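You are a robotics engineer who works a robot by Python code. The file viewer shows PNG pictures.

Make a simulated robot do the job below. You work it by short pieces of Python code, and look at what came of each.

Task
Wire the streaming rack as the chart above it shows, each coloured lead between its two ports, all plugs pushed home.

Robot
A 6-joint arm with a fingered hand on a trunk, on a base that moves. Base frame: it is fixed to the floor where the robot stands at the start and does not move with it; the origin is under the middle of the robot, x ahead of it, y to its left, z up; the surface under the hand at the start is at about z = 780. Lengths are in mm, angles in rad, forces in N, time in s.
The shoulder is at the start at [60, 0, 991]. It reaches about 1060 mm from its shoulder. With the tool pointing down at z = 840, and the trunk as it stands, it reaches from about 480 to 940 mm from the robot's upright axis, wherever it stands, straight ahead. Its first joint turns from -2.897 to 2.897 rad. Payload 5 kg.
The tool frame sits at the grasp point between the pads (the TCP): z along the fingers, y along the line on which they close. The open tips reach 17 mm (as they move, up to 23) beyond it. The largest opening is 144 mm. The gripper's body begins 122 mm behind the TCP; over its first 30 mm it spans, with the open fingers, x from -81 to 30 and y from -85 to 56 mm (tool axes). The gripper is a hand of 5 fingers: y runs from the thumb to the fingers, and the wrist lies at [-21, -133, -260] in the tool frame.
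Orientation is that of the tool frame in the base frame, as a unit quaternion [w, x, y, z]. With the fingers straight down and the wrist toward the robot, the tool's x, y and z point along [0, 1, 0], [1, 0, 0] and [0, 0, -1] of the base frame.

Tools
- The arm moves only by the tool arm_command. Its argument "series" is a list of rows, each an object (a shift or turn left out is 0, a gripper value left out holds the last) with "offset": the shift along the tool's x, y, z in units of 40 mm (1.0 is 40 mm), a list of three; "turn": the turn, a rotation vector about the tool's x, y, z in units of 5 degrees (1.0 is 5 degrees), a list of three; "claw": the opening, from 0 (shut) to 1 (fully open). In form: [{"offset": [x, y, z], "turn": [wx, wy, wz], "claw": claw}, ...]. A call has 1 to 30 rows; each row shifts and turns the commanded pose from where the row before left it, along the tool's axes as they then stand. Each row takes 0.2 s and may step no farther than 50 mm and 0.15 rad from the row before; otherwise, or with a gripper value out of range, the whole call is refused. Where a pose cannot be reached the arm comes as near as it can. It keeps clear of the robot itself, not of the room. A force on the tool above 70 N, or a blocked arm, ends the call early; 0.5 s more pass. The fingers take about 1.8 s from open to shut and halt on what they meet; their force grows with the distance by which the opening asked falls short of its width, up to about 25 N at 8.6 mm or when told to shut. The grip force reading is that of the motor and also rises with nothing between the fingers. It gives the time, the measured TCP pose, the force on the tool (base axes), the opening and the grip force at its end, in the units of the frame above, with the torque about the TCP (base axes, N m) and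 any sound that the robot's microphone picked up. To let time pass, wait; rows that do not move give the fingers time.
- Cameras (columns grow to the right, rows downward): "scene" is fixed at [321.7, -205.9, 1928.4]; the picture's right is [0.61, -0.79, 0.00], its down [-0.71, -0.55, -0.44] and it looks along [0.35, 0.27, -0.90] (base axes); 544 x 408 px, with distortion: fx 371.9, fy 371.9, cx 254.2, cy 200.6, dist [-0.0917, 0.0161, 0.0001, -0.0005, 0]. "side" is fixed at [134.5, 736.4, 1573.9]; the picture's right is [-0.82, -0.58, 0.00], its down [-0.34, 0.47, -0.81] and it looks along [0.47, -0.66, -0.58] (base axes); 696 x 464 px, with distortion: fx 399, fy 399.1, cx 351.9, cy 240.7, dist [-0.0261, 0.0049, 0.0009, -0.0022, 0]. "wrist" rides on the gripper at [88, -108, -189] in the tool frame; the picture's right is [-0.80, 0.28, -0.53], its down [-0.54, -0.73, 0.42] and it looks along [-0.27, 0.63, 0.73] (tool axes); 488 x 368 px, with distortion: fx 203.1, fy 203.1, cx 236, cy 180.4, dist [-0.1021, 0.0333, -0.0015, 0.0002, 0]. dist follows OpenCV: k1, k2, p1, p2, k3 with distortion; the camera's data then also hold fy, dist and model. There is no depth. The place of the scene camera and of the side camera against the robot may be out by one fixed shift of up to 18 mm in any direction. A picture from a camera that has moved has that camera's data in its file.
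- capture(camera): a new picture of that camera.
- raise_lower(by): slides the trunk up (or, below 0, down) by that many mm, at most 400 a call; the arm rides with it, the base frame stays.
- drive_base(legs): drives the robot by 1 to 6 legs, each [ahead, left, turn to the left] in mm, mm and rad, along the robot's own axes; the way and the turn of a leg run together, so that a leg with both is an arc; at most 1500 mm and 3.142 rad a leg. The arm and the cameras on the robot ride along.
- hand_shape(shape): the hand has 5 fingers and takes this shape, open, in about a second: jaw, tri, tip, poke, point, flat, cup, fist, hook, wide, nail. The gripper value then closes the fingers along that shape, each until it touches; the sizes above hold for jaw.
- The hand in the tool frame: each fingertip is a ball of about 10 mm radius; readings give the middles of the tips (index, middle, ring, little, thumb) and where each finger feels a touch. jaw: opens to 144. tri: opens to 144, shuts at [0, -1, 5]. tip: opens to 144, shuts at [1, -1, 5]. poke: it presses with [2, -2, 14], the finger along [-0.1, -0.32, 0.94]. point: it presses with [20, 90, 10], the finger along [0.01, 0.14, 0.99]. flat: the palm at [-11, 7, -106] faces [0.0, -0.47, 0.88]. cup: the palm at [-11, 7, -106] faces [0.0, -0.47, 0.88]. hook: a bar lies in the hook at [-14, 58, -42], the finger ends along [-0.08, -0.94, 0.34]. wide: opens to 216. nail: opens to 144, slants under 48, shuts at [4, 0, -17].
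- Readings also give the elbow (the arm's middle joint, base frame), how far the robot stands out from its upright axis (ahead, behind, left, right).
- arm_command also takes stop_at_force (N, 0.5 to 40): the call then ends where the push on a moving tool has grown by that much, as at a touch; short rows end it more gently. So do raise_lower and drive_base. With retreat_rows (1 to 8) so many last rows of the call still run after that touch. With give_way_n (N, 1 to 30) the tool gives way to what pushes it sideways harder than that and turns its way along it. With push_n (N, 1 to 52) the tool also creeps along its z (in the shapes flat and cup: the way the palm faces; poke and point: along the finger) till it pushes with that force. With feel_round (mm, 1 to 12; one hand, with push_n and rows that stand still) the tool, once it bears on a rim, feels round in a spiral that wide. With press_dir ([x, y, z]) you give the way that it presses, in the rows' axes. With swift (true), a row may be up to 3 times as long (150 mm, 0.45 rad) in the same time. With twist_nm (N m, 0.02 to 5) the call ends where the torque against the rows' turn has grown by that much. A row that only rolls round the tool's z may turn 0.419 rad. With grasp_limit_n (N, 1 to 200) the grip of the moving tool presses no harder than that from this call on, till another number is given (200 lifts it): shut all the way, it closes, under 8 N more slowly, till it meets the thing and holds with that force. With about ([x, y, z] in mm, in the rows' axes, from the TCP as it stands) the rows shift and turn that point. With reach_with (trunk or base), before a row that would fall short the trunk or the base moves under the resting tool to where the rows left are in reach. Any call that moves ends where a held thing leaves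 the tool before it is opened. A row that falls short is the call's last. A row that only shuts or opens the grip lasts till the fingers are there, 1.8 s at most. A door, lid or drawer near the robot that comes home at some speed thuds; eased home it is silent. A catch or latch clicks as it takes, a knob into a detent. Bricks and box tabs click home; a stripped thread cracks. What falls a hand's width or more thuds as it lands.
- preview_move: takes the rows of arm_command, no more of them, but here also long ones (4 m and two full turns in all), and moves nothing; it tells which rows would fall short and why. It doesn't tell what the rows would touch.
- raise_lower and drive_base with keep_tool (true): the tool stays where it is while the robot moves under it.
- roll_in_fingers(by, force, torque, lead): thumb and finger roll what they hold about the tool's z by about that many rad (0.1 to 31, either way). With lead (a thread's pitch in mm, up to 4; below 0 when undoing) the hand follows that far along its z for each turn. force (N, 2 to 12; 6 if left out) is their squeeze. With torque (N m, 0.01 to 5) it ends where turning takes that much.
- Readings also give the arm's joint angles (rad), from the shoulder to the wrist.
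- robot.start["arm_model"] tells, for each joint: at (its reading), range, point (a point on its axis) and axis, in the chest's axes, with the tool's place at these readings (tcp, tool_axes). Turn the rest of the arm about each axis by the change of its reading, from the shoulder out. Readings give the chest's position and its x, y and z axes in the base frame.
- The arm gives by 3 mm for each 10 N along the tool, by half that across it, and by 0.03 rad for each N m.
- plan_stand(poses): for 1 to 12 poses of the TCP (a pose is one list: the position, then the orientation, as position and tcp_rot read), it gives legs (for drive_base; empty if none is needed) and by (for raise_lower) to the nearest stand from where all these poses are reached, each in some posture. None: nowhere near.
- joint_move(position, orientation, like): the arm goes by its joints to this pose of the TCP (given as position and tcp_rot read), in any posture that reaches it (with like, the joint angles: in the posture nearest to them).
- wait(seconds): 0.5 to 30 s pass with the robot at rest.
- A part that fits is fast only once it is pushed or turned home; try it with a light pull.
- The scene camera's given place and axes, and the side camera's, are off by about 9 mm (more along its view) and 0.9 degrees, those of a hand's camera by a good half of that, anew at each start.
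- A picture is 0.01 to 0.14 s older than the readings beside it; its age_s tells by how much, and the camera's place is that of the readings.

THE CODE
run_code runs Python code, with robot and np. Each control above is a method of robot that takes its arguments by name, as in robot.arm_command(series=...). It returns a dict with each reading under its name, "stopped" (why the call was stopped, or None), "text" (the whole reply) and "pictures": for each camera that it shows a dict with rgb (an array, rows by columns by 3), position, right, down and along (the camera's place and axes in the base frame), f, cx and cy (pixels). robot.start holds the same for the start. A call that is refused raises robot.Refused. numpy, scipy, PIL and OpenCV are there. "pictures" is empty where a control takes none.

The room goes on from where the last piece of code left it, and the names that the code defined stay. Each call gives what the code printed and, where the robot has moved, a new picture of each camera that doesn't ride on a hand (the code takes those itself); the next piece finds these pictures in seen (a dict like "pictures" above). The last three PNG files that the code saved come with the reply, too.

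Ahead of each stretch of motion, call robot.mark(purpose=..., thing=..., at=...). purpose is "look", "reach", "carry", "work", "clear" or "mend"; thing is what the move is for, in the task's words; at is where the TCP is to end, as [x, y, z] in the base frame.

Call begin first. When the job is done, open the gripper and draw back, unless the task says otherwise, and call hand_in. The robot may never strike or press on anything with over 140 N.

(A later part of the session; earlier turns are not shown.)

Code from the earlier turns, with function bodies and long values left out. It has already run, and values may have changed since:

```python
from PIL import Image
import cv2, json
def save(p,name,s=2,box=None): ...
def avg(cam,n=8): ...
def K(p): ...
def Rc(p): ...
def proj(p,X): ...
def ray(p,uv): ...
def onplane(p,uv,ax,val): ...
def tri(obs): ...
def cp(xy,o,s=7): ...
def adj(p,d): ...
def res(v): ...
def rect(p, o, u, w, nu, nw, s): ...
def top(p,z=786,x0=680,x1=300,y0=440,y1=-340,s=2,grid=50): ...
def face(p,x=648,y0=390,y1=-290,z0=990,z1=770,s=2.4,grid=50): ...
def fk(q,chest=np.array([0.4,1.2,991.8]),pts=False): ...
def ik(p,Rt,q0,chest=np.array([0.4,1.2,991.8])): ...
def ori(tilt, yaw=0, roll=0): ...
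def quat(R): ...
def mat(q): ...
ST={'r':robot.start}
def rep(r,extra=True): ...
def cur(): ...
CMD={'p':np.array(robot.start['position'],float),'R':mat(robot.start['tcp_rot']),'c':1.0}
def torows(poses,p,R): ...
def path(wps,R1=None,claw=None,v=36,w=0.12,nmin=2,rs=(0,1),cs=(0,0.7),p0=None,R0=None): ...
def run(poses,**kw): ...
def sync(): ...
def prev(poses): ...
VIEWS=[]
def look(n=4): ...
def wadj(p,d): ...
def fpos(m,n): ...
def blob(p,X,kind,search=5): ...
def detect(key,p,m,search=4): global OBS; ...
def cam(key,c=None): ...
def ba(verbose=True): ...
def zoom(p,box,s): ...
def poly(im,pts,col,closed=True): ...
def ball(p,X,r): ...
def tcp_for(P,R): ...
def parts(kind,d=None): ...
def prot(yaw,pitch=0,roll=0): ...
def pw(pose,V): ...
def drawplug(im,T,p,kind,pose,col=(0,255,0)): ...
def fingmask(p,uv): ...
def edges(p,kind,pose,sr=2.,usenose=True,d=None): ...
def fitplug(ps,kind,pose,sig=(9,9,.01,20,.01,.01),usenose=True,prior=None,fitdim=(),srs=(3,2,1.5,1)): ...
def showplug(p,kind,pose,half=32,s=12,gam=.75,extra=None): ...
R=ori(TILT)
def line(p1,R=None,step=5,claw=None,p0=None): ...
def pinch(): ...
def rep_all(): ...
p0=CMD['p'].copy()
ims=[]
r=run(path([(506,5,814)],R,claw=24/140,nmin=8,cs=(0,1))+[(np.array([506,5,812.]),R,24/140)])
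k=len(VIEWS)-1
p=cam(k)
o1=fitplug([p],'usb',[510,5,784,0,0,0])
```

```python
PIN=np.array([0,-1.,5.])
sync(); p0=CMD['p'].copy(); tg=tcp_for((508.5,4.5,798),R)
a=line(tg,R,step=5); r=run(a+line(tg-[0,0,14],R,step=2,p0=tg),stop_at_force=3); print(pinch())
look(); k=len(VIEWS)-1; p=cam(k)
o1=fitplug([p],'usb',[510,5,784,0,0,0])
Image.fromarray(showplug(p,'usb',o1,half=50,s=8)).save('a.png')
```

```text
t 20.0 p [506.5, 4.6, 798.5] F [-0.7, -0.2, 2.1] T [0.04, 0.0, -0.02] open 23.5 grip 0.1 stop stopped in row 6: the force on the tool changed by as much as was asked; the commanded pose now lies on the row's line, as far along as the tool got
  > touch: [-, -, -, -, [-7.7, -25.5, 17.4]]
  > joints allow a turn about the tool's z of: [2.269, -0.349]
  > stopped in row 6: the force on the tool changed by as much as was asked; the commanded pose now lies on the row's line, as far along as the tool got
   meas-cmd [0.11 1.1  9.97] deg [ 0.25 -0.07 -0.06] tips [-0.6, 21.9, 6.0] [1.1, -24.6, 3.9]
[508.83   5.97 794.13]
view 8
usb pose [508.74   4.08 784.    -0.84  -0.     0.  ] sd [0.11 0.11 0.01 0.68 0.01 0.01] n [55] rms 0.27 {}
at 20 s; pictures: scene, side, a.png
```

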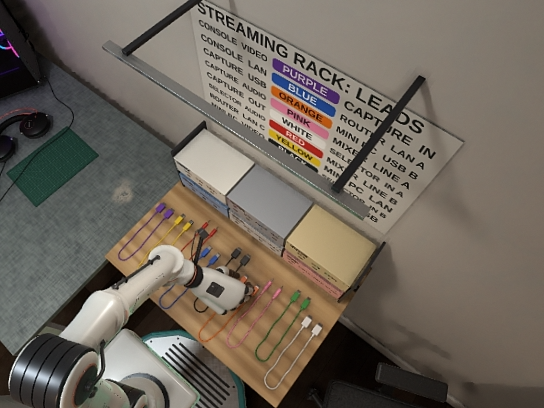

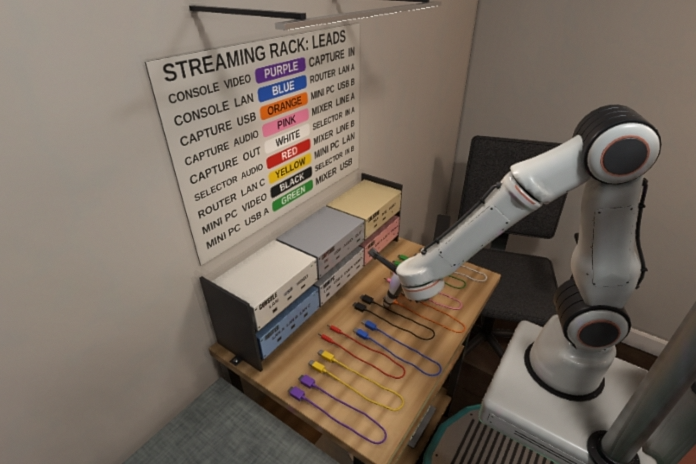

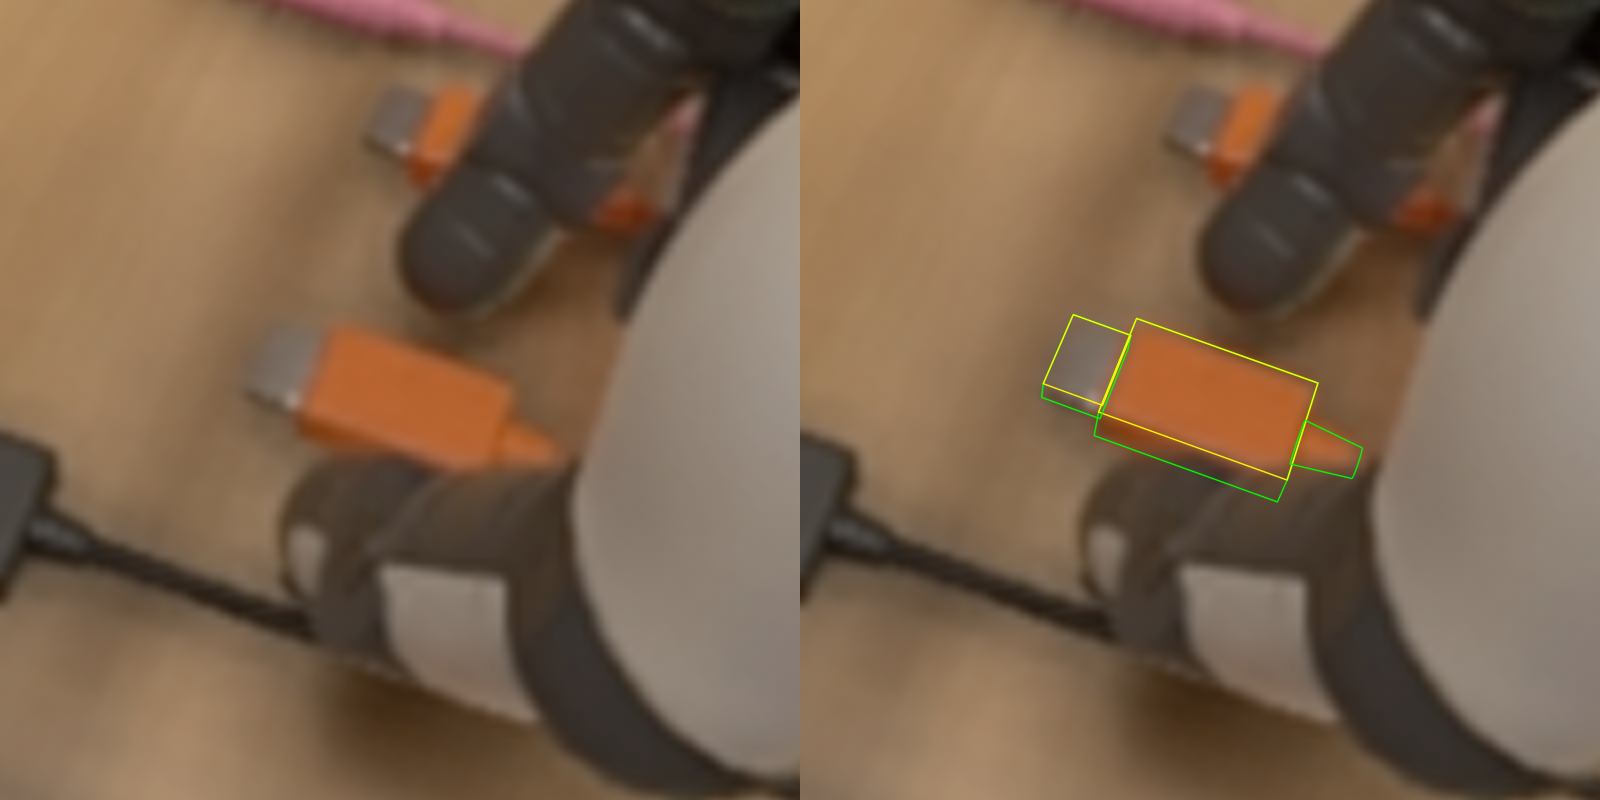

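```python
sync(); p0=CMD['p'].copy()
down=list(R.T@np.array([0,0,-1.]))
r=run([(p0+[0,-1,0],R,0.0),(p0+[0,-1,0],R,0.0)],grasp_limit_n=10,push_n=3,press_dir=down); print(pinch())
def touches():
    p,R=cur()
    for l in ST['r']['text'].split('\n'):
        if l.startswith('touch:'):
            t=json.loads(l[6:].replace(' -,',' null,').replace('[-,','[null,').replace(' -]',' null]').replace(' -,',' null,'))
            print('touch world',[None if x is None else (p+R@np.array(x)).round(1).tolist() for x in t])
touches()
look(); k=len(VIEWS)-1; p=cam(k)
o1=fitplug([p],'usb',[509,5,784,0,0,0])
Image.fromarray(showplug(p,'usb',o1,half=40,s=10)).save('a.png')
```

```text
t 20.9 p [507.5, 3.3, 797.9] F [0.2, 0.3, 2.0] T [0.02, -0.04, -0.04] open 5.2 grip 4.7 stop None
  > touch: [[0.3, 7.5, 9.9], -, -, -, [-2.8, -11.7, 11.5]]
  > joints allow a turn about the tool's z of: [2.269, -0.349]
   meas-cmd [ 1.  -0.3 -0.6] deg [-0.45 -0.07 -0.1 ] tips [1.5, 14.3, 6.3] [0.6, -16.7, 5.1]
[510.87   4.46 793.17]
touch world [[512.0, -4.3, 789.1], None, None, None, [509.9, 14.9, 786.2]]
view 9
usb pose [508.93   3.33 784.    -2.98  -0.     0.  ] sd [0.13 0.15 0.01 0.82 0.01 0.01] n [49] rms 0.39 {}
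at 21 s; pictures: scene, side, a.png
```

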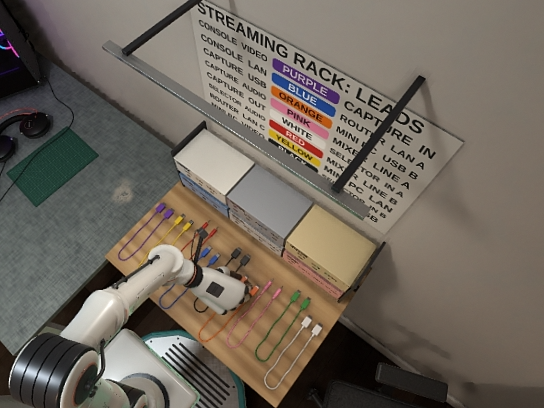

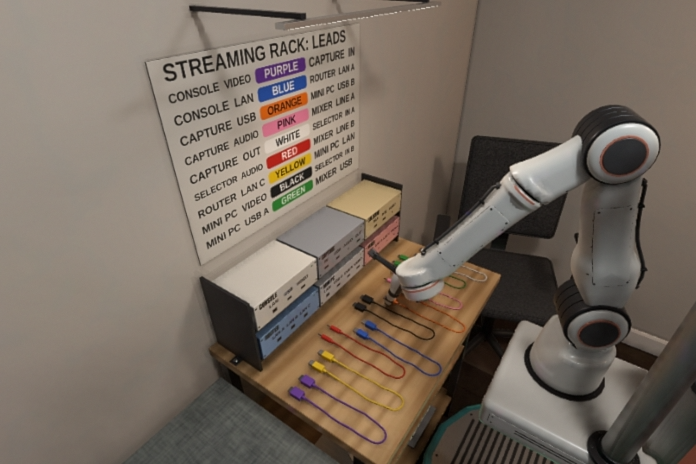

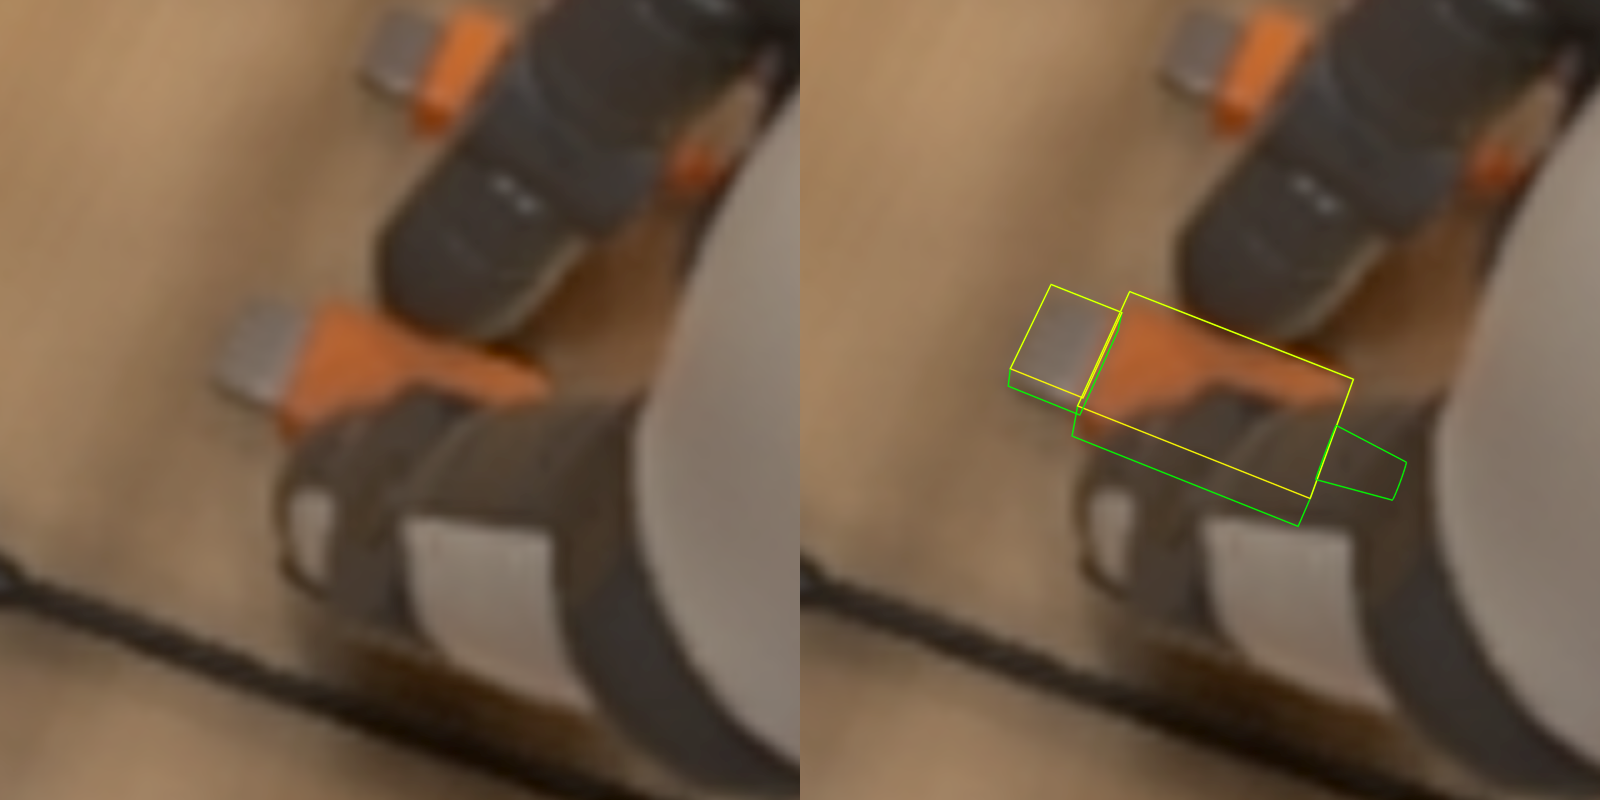

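```python
robot.mark(purpose='carry',thing='orange lead, first plug',at=[600,31,846])
sync(); p0=CMD['p'].copy()
r=run([(p0+[0,0,d],R,0.0) for d in(0,3,8,14)]); print(pinch()); touches()
look(); k=len(VIEWS)-1; p=cam(k)
o1=fitplug([p],'usb',[509,4,784+cur()[0][2]-p0[2],0,0,0],sig=(5,5,.7,10,5,5))
Image.fromarray(showplug(p,'usb',o1,half=40,s=10)).save('a.png')
```

```text
t 22.3 p [506.1, 2.9, 808.1] F [-0.9, 0.0, 0.3] T [0.01, -0.03, 0.0] open 0.0 grip 8.0 stop stopped in row 4: the held thing left the tool; the commanded pose is now the measured one
  > joints allow a turn about the tool's z of: [2.269, -0.349]
  > stopped in row 4: the held thing left the tool; the commanded pose is now the measured one
   meas-cmd [-1.4 -0.4 -3.8] deg [0.22 0.04 0.05] tips [2.0, 7.5, 7.4] [0.3, -11.3, 4.6]
[509.67   4.82 803.15]
view 10
usb pose [508.55   3.97 794.12   3.2  -10.33  25.18] sd [0.16 0.58 0.7  1.59 2.52 3.45] n [31] rms 0.44 {}
at 22 s; pictures: scene, side, a.png
```

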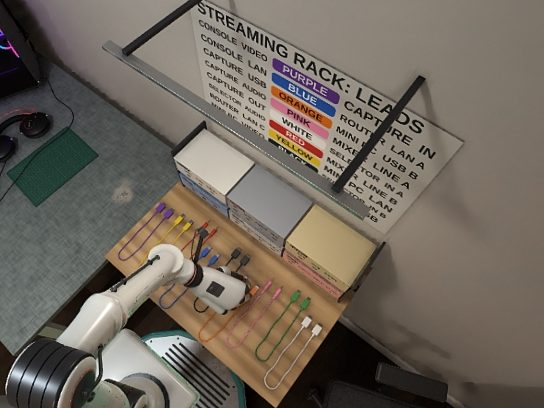

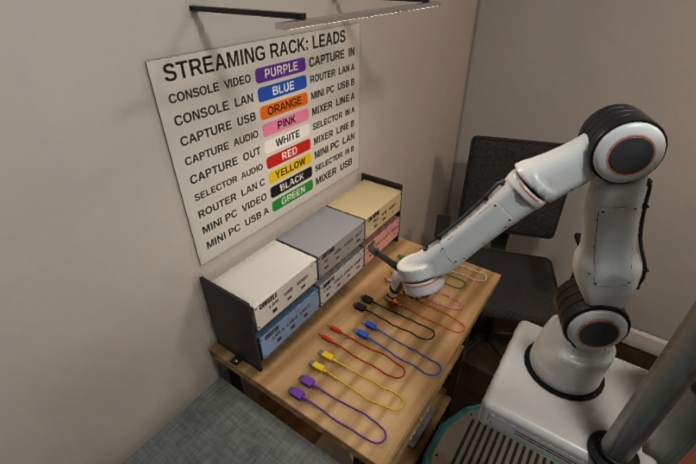

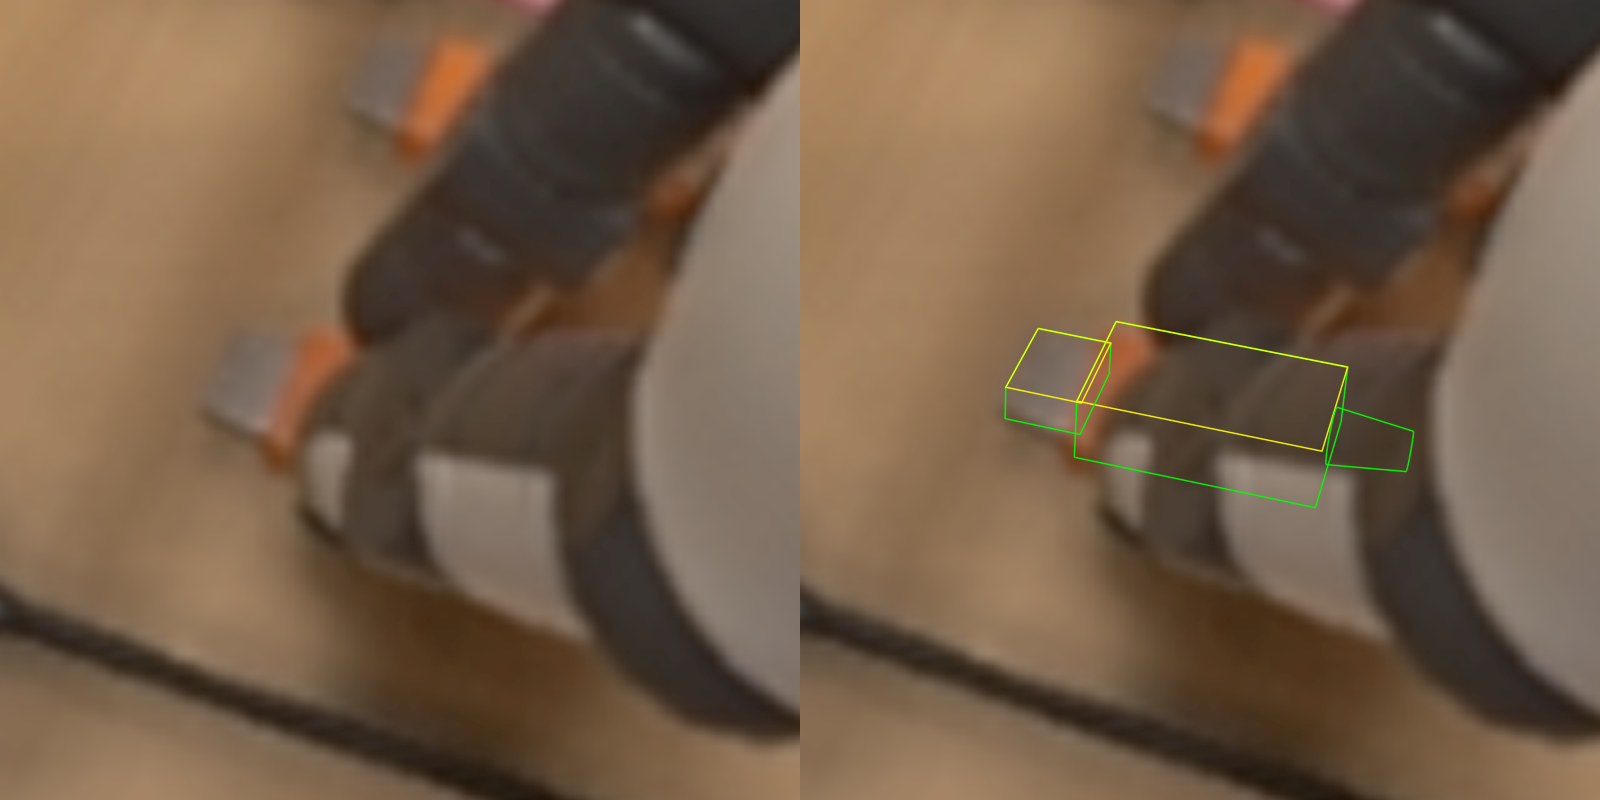

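```python
robot.mark(purpose='mend',thing='orange lead, first plug',at=[502,4,795])
TILT=5; R=ori(TILT)
sync(); r=run(path([tcp_for((503,4.5,806),R)],R,claw=24/140,w=.09,cs=(0,.6))); print(pinch())
look(); k=len(VIEWS)-1; p=cam(k); save(p,'w.png',3)
o1=fitplug([p],'usb',[509,4,784,0,0,0])
Image.fromarray(showplug(p,'usb',o1,half=40,s=10)).save('a.png')
print(r['stands out'])
```

```text
t 23.8 p [503.4, 3.4, 809.0] F [-0.4, 0.0, -0.4] T [-0.02, 0.0, -0.02] open 25.2 grip 0.0 stop None
  > joints allow a turn about the tool's z of: [2.094, -1.222]
   meas-cmd [ 0.84 -0.1  -1.98] deg [ 0.01  0.3  -0.23] tips [1.6, 21.8, 5.6] [0.3, -24.0, 4.2]
[504.75   4.5  804.19]
view 11
usb pose [508.04   3.61 784.    -2.97   0.     0.  ] sd [0.12 0.12 0.01 0.61 0.01 0.01] n [59] rms 0.30 {}
[592.0, 319.0, 319.0, 319.0]
at 24 s; pictures: scene, side, w.png, a.png
```

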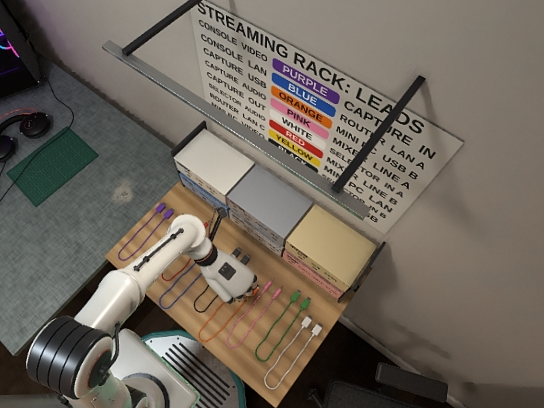

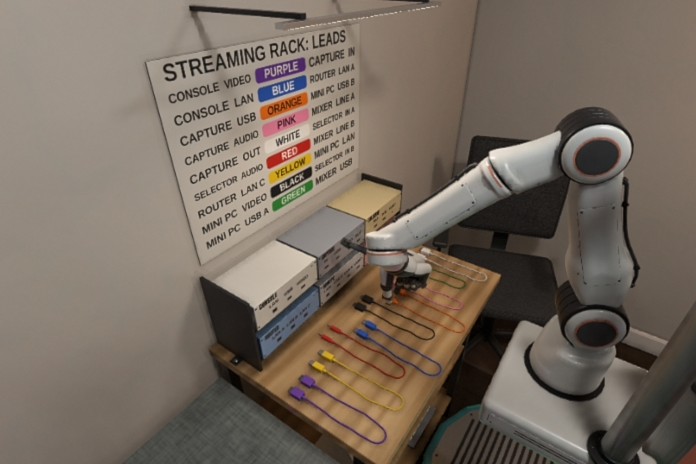

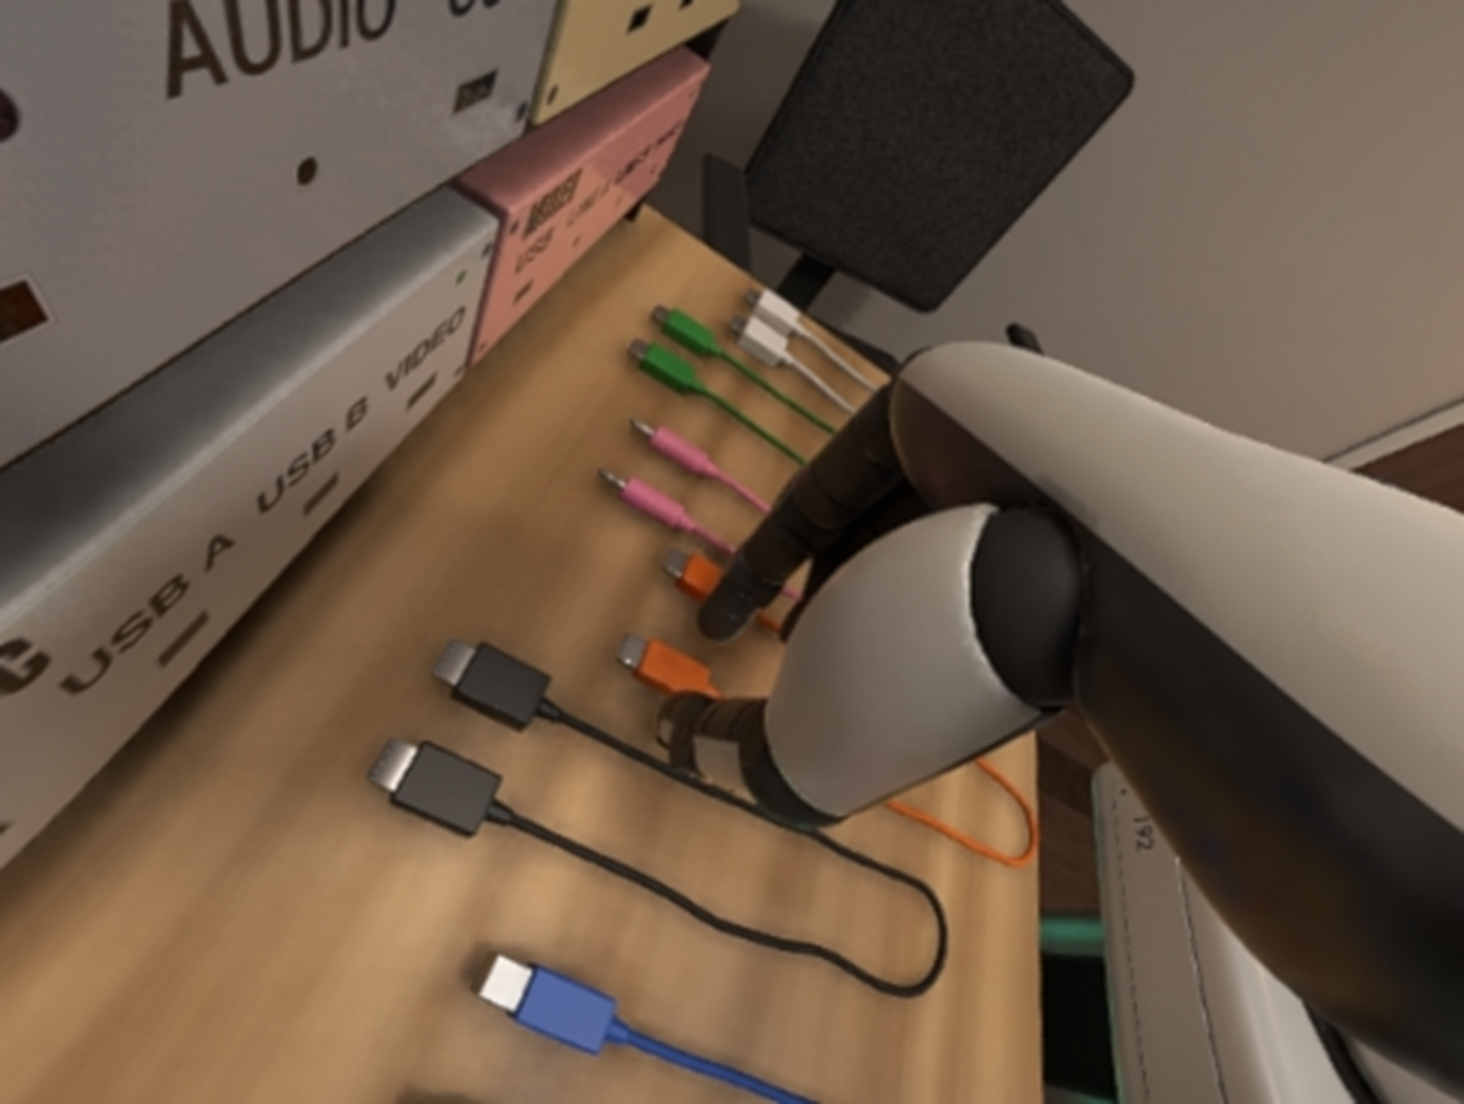

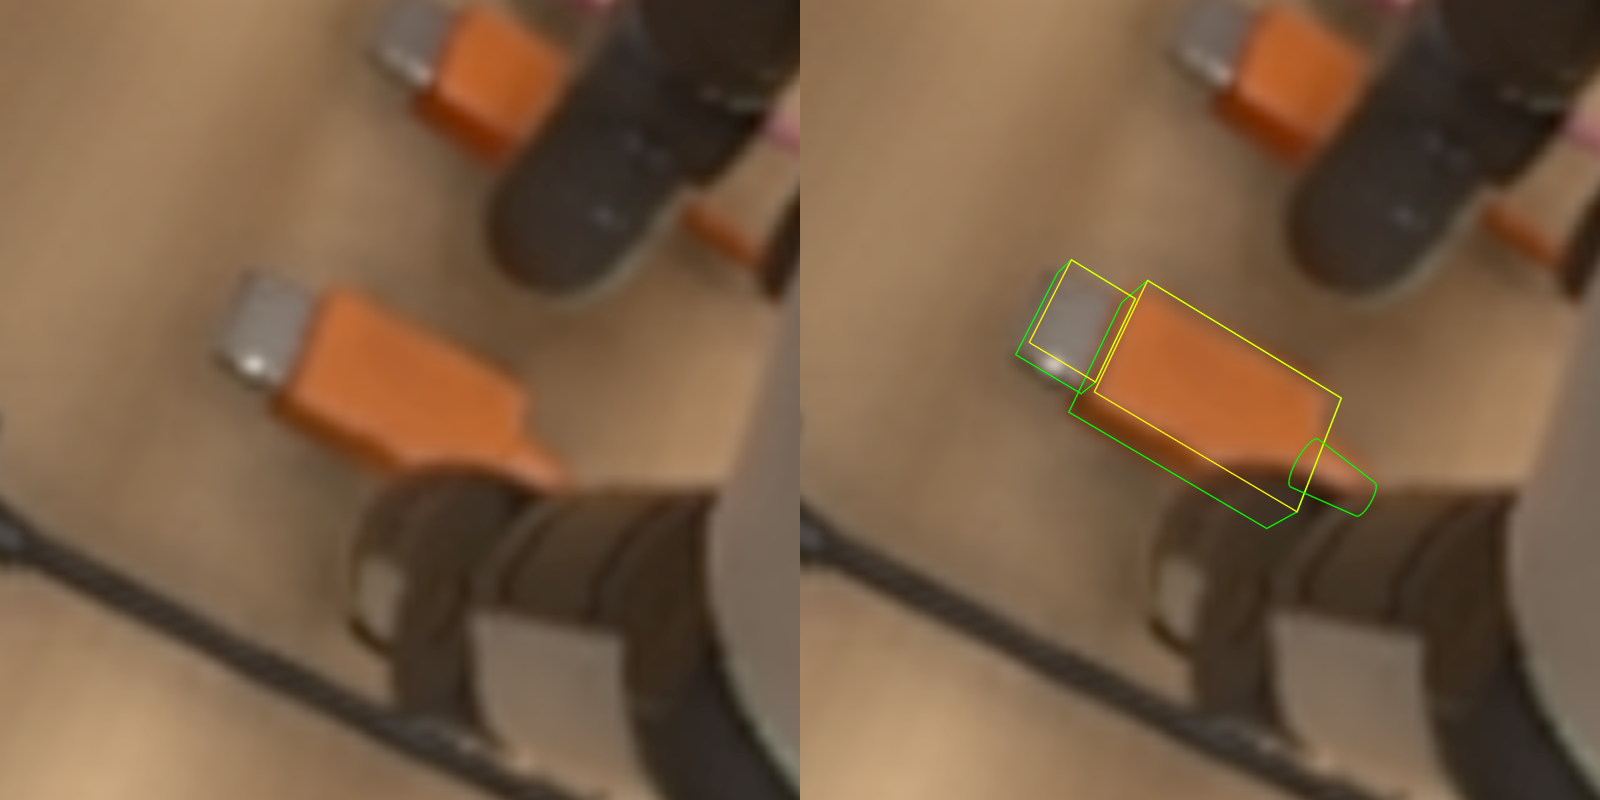

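```python
sync(); p0=CMD['p'].copy(); tg=tcp_for((502,4.0,796),R)
a=line(tg,R,step=5); r=run(a+line(tg-[0,0,12],R,step=2,p0=tg),stop_at_force=4); print(pinch()); touches()
sync(); p0=CMD['p'].copy(); down=list(R.T@np.array([0,0,-1.]))
r=run([(p0,R,None)]*3,push_n=7,press_dir=down); print(pinch()); touches()
```

```text
t 25.6 p [501.6, 2.6, 798.4] F [-0.8, 0.7, 0.8] T [-0.01, 0.01, -0.05] open 25.5 grip 0.0 stop stopped in row 7: the force on the tool changed by as much as was asked; the commanded pose now lies on the row's line, as far along as the tool got
  > touch: [[4.4, 24.2, 17.9], -, -, -, -]
  > joints allow a turn about the tool's z of: [2.094, -1.047]
  > stopped in row 7: the force on the tool changed by as much as was asked; the commanded pose now lies on the row's line, as far along as the tool got
   meas-cmd [ 0.04 -0.4   9.42] deg [-0.11 -0.16 -0.  ] tips [-0.2, 21.9, 5.1] [0.3, -24.0, 4.2]
[502.07   3.64 793.77]
touch world [[507.6, -21.6, 781.0], None, None, None, None]
t 26.8 p [501.8, 2.9, 798.1] F [0.0, -0.3, 7.1] T [0.18, 0.02, 0.0] open 25.3 grip 1.8 stop None
  > mean force: [-0.73, -0.56, 5.66]
  > touch: [[3.6, 24.2, 18.4], -, -, -, [-4.1, -25.5, 16.2]]
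  > joints allow a turn about the tool's z of: [2.094, -1.047]
   meas-cmd [ 0.2  0.3 -0.3] deg [-0.23 -0.27  0.1 ] tips [-0.2, 21.3, 4.8] [-0.2, -22.2, 4.3]
[502.02   3.33 793.55]
touch world [[507.1, -21.4, 780.2], None, None, None, [499.2, 28.3, 781.5]]
at 27 s; pictures: scene, side
```

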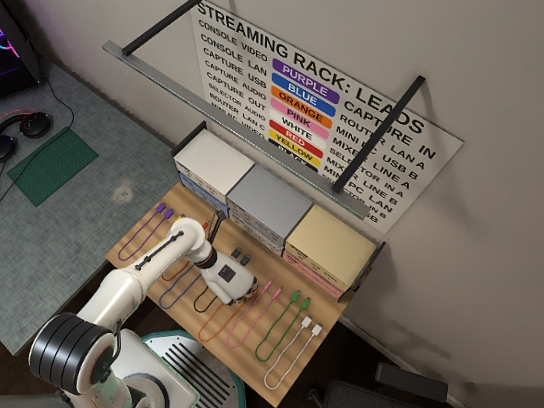

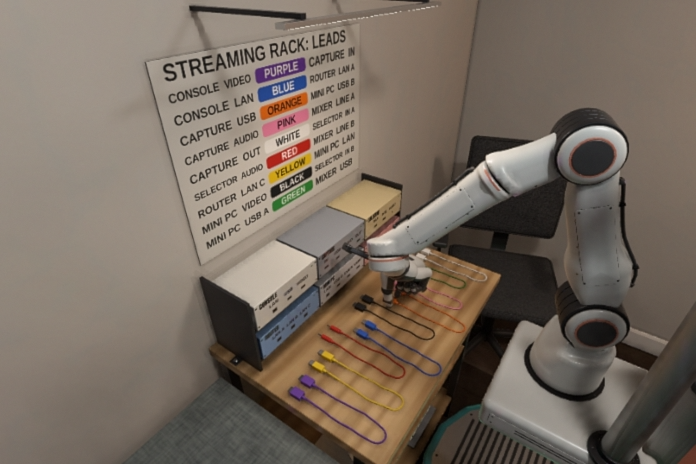

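```python
sync(); p0=CMD['p'].copy()
r=run([(p0,R,0.0)]*3,grasp_limit_n=12,push_n=6,press_dir=down); print(pinch()); touches()
look(); k=len(VIEWS)-1; pA=cam(k)
robot.mark(purpose='carry',thing='orange lead, first plug',at=[600,31,846])
sync(); p0=CMD['p'].copy()
r=run([(p0+[0,0,d],R,0.0) for d in(2,6,12)]); print(pinch()); touches()
look(); k=len(VIEWS)-1; p=cam(k)
o1=fitplug([pA],'usb',[508,4,784,0,0,0])
o2=fitplug([p],'usb',[508,4,784+cur()[0][2]-p0[2],0,0,0],sig=(5,5,.7,10,5,5))
Image.fromarray(np.vstack([showplug(pA,'usb',o1,half=40,s=9),showplug(p,'usb',o2,half=40,s=9)])).save('a.png')
```

```text
t 27.9 p [503.2, 4.4, 796.4] F [-0.4, 0.4, 4.7] T [0.02, 0.0, 0.01] open 20.8 grip 12.0 stop None
  > mean force: [-0.03, 0.84, 3.54]
  > touch: [[2.0, 7.6, 6.6], -, -, -, [0.1, -9.2, 6.5]]
  > joints allow a turn about the tool's z of: [2.094, -1.047]
   meas-cmd [ 1.4  1.5 -1.7] deg [ 0.34 -0.04  0.13] tips [1.9, 14.4, 4.2] [0.2, -17.3, 3.3]
[504.57   5.87 792.77]
touch world [[505.8, -3.2, 790.0], None, None, None, [503.9, 13.6, 790.0]]
view 12
t 29.3 p [502.7, 3.7, 806.0] F [-0.6, 0.1, -0.4] T [-0.02, -0.01, 0.01] open 3.1 grip 0.1 stop stopped in row 3: the held thing left the tool; the commanded pose is now the measured one
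  > joints allow a turn about the tool's z of: [2.094, -1.222]
  > stopped in row 3: the held thing left the tool; the commanded pose is now the measured one
   meas-cmd [-0.5 -0.7 -2.4] deg [ 0.13  0.53 -0.45] tips [1.5, 14.0, 6.0] [-0.3, -12.9, 5.1]
[503.73   3.15 800.51]
view 13
usb pose [507.28   3.59 784.    -5.07   0.     0.  ] sd [0.14 0.14 0.01 0.6  0.01 0.01] n [56] rms 0.38 {}
usb pose [510.13   7.29 793.84  -0.67   0.26  -0.35] sd [0.21 0.41 0.75 1.41 2.89 4.25] n [43] rms 0.28 {}
at 29 s; pictures: scene, side, a.png
```

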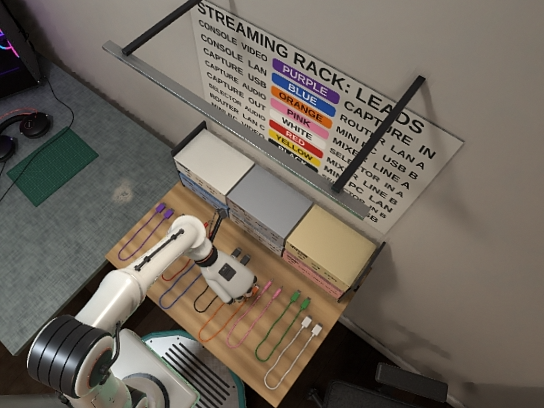

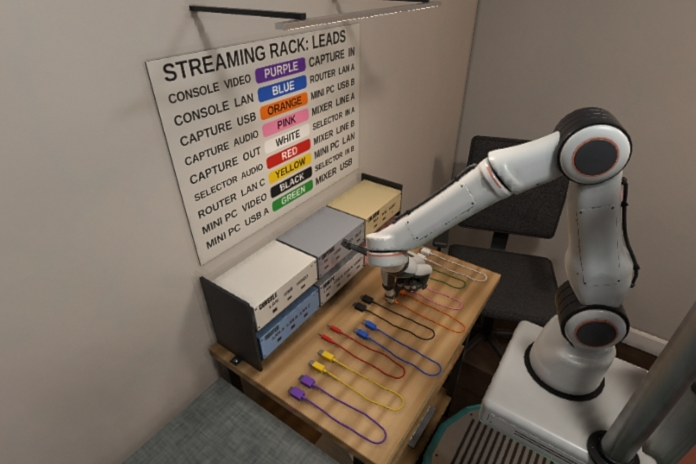

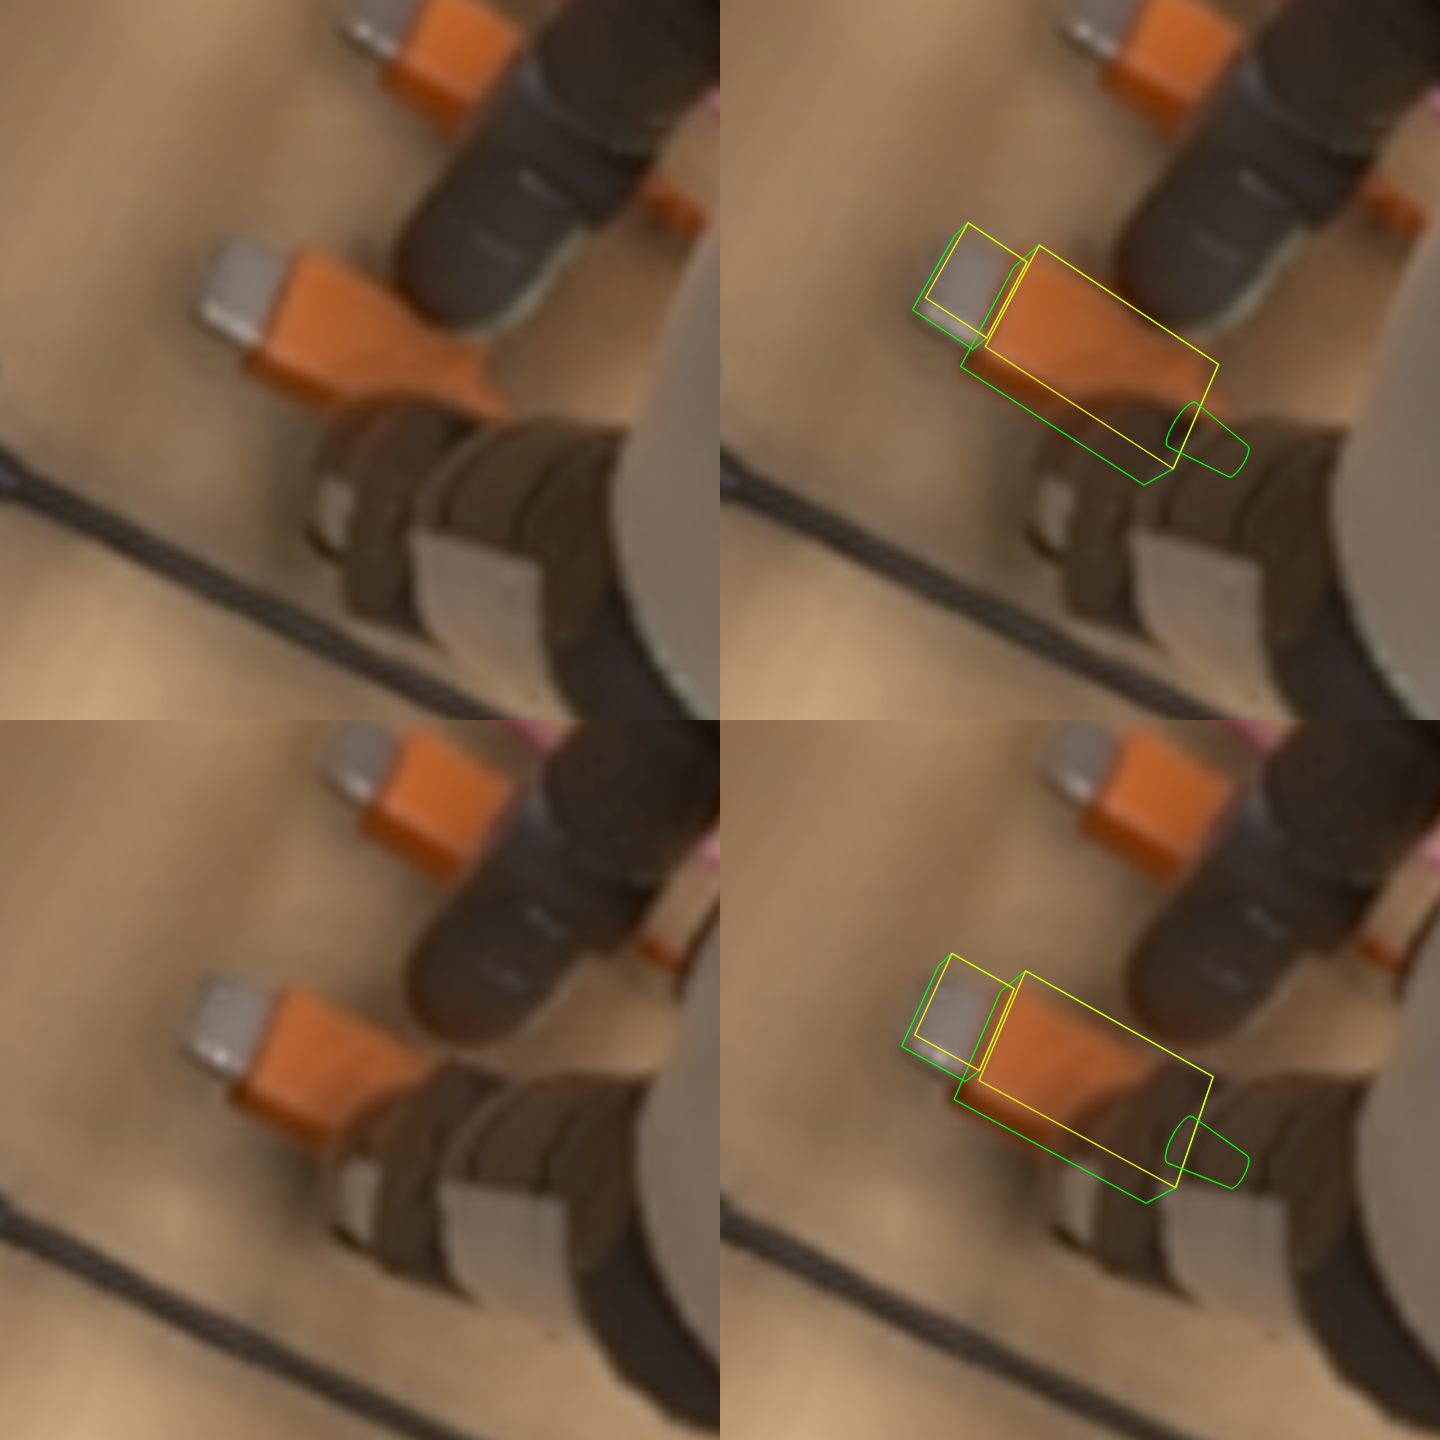

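```python
robot.mark(purpose='mend',thing='orange lead, first plug',at=[500,4,775])
TILT=7; R=ori(TILT)
sync(); run(path([(501,4,818)],R,v=25))
r=rep(robot.hand_shape(shape='nail')); CMD['c']=1; PIN=np.array([3.5,-0.5,-17.])
sync(); r=run(path([(500,4,816)],R,claw=50/140,nmin=6,cs=(0,1))+[(np.array([500,4,812.]),R,38/140),(np.array([500,4,803.]),R,27/140),(tcp_for((502,4,810),R),R,27/140)]); print(pinch())
look(); k=len(VIEWS)-1; p=cam(k)
o1=fitplug([p],'usb',[508,4,784,0,0,0]); o2=fitplug([p],'usb',[505,-45,784,0,0,0])
Image.fromarray(showplug(p,'usb',o1,half=55,s=7)).save('a.png')
```

```text
t 30.2 p [500.1, 3.5, 818.9] F [-0.5, -0.1, -0.7] T [-0.01, 0.01, 0.0] open 0.0 grip 12.3 stop None
  > joints allow a turn about the tool's z of: [2.094, -0.873]
   meas-cmd [-0.9 -0.5  0.9] deg [-0.01  0.23  0.11] tips [2.8, 8.2, 6.2] [-0.2, -7.2, 4.0]
t 31.1 p [500.0, 3.6, 818.7] F [0.5, -0.1, 0.3] T [0.03, 0.02, 0.0] open 131.2 grip 0.1 stop None
t 34.4 p [502.1, 3.4, 792.8] F [0.4, 0.5, 0.6] T [0.02, 0.0, 0.01] open 33.3 grip 0.0 stop None
  > joints allow a turn about the tool's z of: [2.094, -0.873]
   meas-cmd [ 1.5 -0.1  0.1] deg [ 0.22 -0.11  0.13] tips [2.3, 24.2, -16.2] [2.9, -26.5, -18.0]
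[502.56   4.48 810.09]
view 14
usb pose [508.14   2.89 784.    -2.94  -0.     0.  ] sd [0.12 0.12 0.01 0.63 0.01 0.01] n [64] rms 0.34 {}
usb pose [505.7  -43.86 784.    -3.69   0.     0.  ] sd [0.14 0.18 0.01 1.21 0.01 0.01] n [50] rms 0.31 {}
at 34 s; pictures: scene, side, a.png
```

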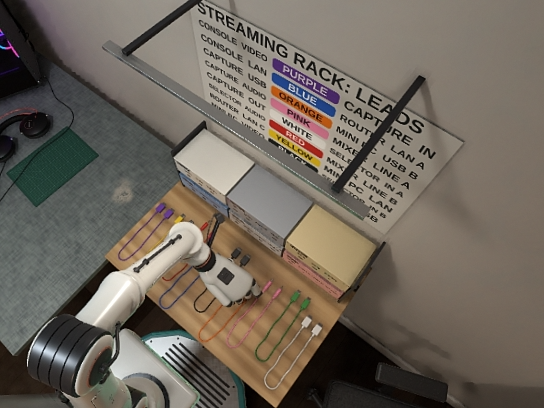

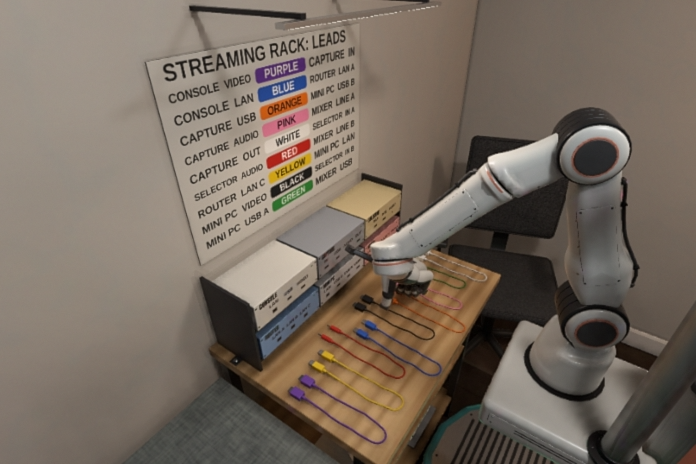

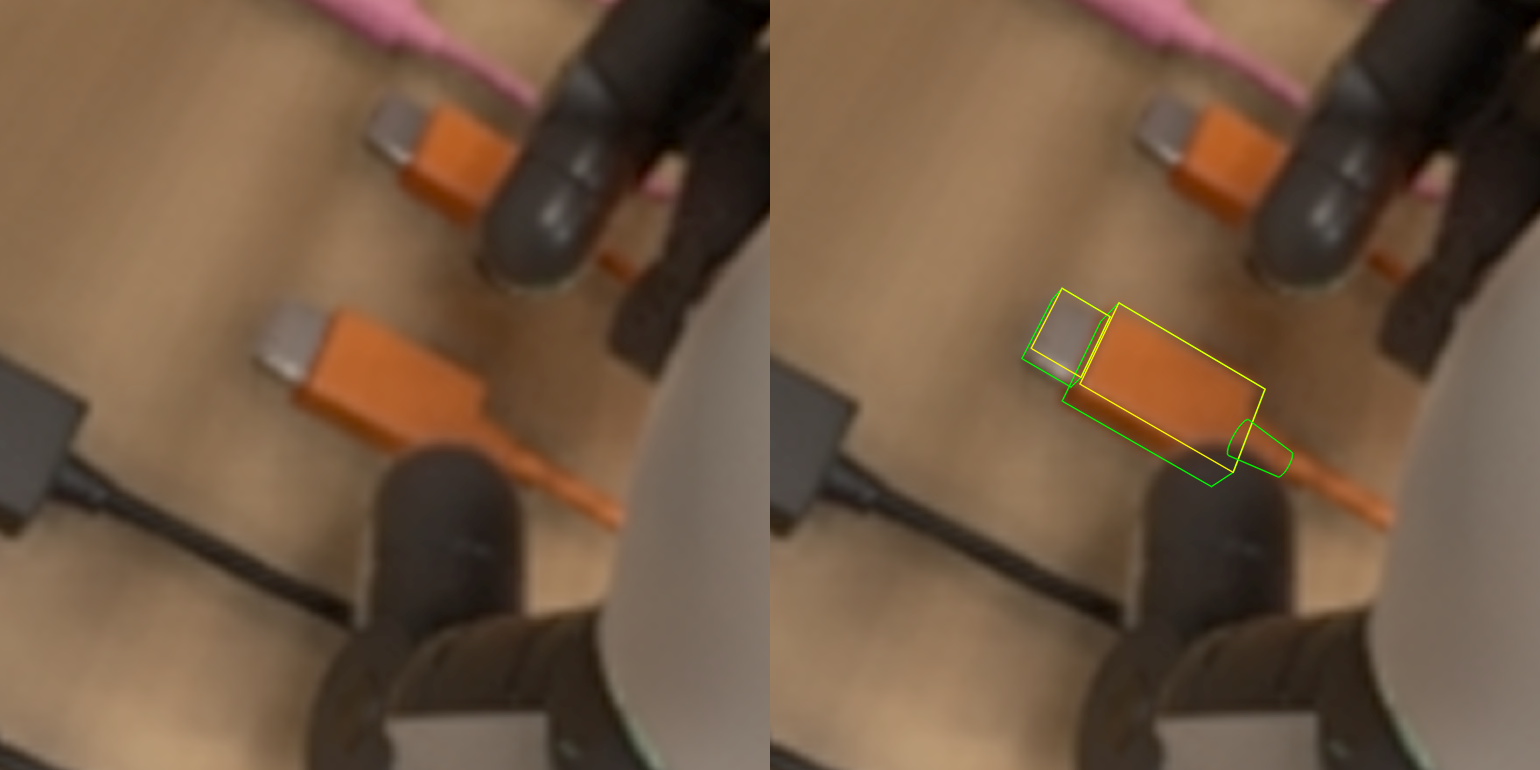

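```python
robot.mark(purpose='reach',thing='orange lead, first plug',at=[500,4,775])
sync(); p0=CMD['p'].copy(); tg=p0+[-.5,0.3,-9]
a=line(tg,R,step=5); r=run(a+line(tg-[0,0,16],R,step=2,p0=tg),stop_at_force=3); print(pinch()); touches()
```

```text
t 36.2 p [499.1, 4.0, 779.0] F [0.1, -0.3, 1.0] T [-0.09, -0.02, 0.01] open 27.9 grip 0.1 stop stopped in row 6: the force on the tool changed by as much as was asked; the commanded pose now lies on the row's line, as far along as the tool got
  > touch: [[0.7, 37.4, -9.9], -, -, -, -]
  > joints allow a turn about the tool's z of: [2.094, -0.873]
  > stopped in row 6: the force on the tool changed by as much as was asked; the commanded pose now lies on the row's line, as far along as the tool got
   meas-cmd [-2.5  0.3 11.2] deg [-0.21 -0.22 -0.36] tips [3.8, 23.5, -16.0] [2.5, -26.1, -17.9]
[500.1    5.36 796.21]
touch world [[498.3, -33.4, 789.0], None, None, None, None]
at 36 s; pictures: scene, side
```

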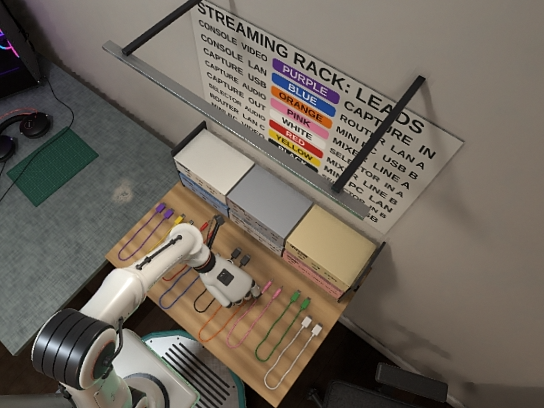

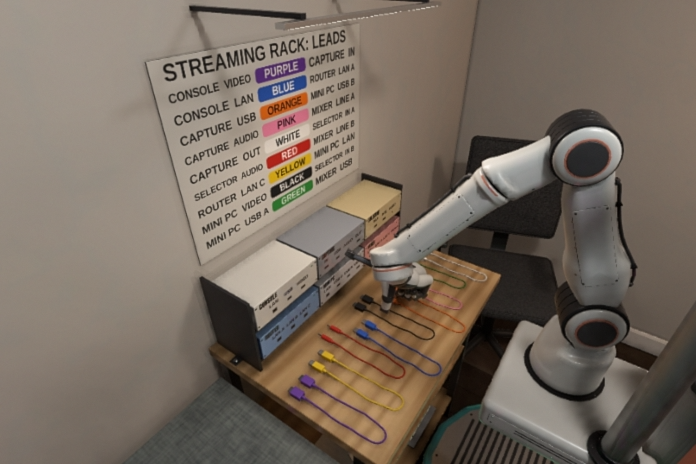

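```python
sync(); p0=CMD['p'].copy(); down=list(R.T@np.array([0,0,-1.]))
r=run([(p0+[0,0,-1],R,20/140),(p0+[0,0,-2.5],R,0.0)]+[(p0+[0,0,-2.5],R,0.0)]*3,grasp_limit_n=5,push_n=4,press_dir=down); print(pinch()); touches()
look(); k=len(VIEWS)-1; p=cam(k)
o1=fitplug([p],'usb',[508,4,784,0,0,0])
Image.fromarray(showplug(p,'usb',o1,half=40,s=10)).save('a.png')
```

```text
t 37.7 p [501.2, 3.9, 777.5] F [0.0, -1.5, 4.6] T [-0.17, 0.01, 0.03] open 15.5 grip 5.2 stop None
  > mean force: [-0.25, -0.64, 2.88]
  > touch: [[0.7, 39.8, -13.2], -, -, -, -]
  > joints allow a turn about the tool's z of: [2.094, -0.873]
   meas-cmd [ 2.1 -0.1  1. ] deg [-0.01  0.12  0.11] tips [4.0, 16.0, -16.4] [2.7, -18.0, -19.4]
[502.38   4.9  795.67]
touch world [[500.4, -35.9, 790.7], None, None, None, None]
view 15
usb pose [508.41   2.14 784.     2.66  -0.     0.  ] sd [0.12 0.11 0.01 0.65 0.01 0.01] n [65] rms 0.35 {}
at 38 s; pictures: scene, side, a.png
```

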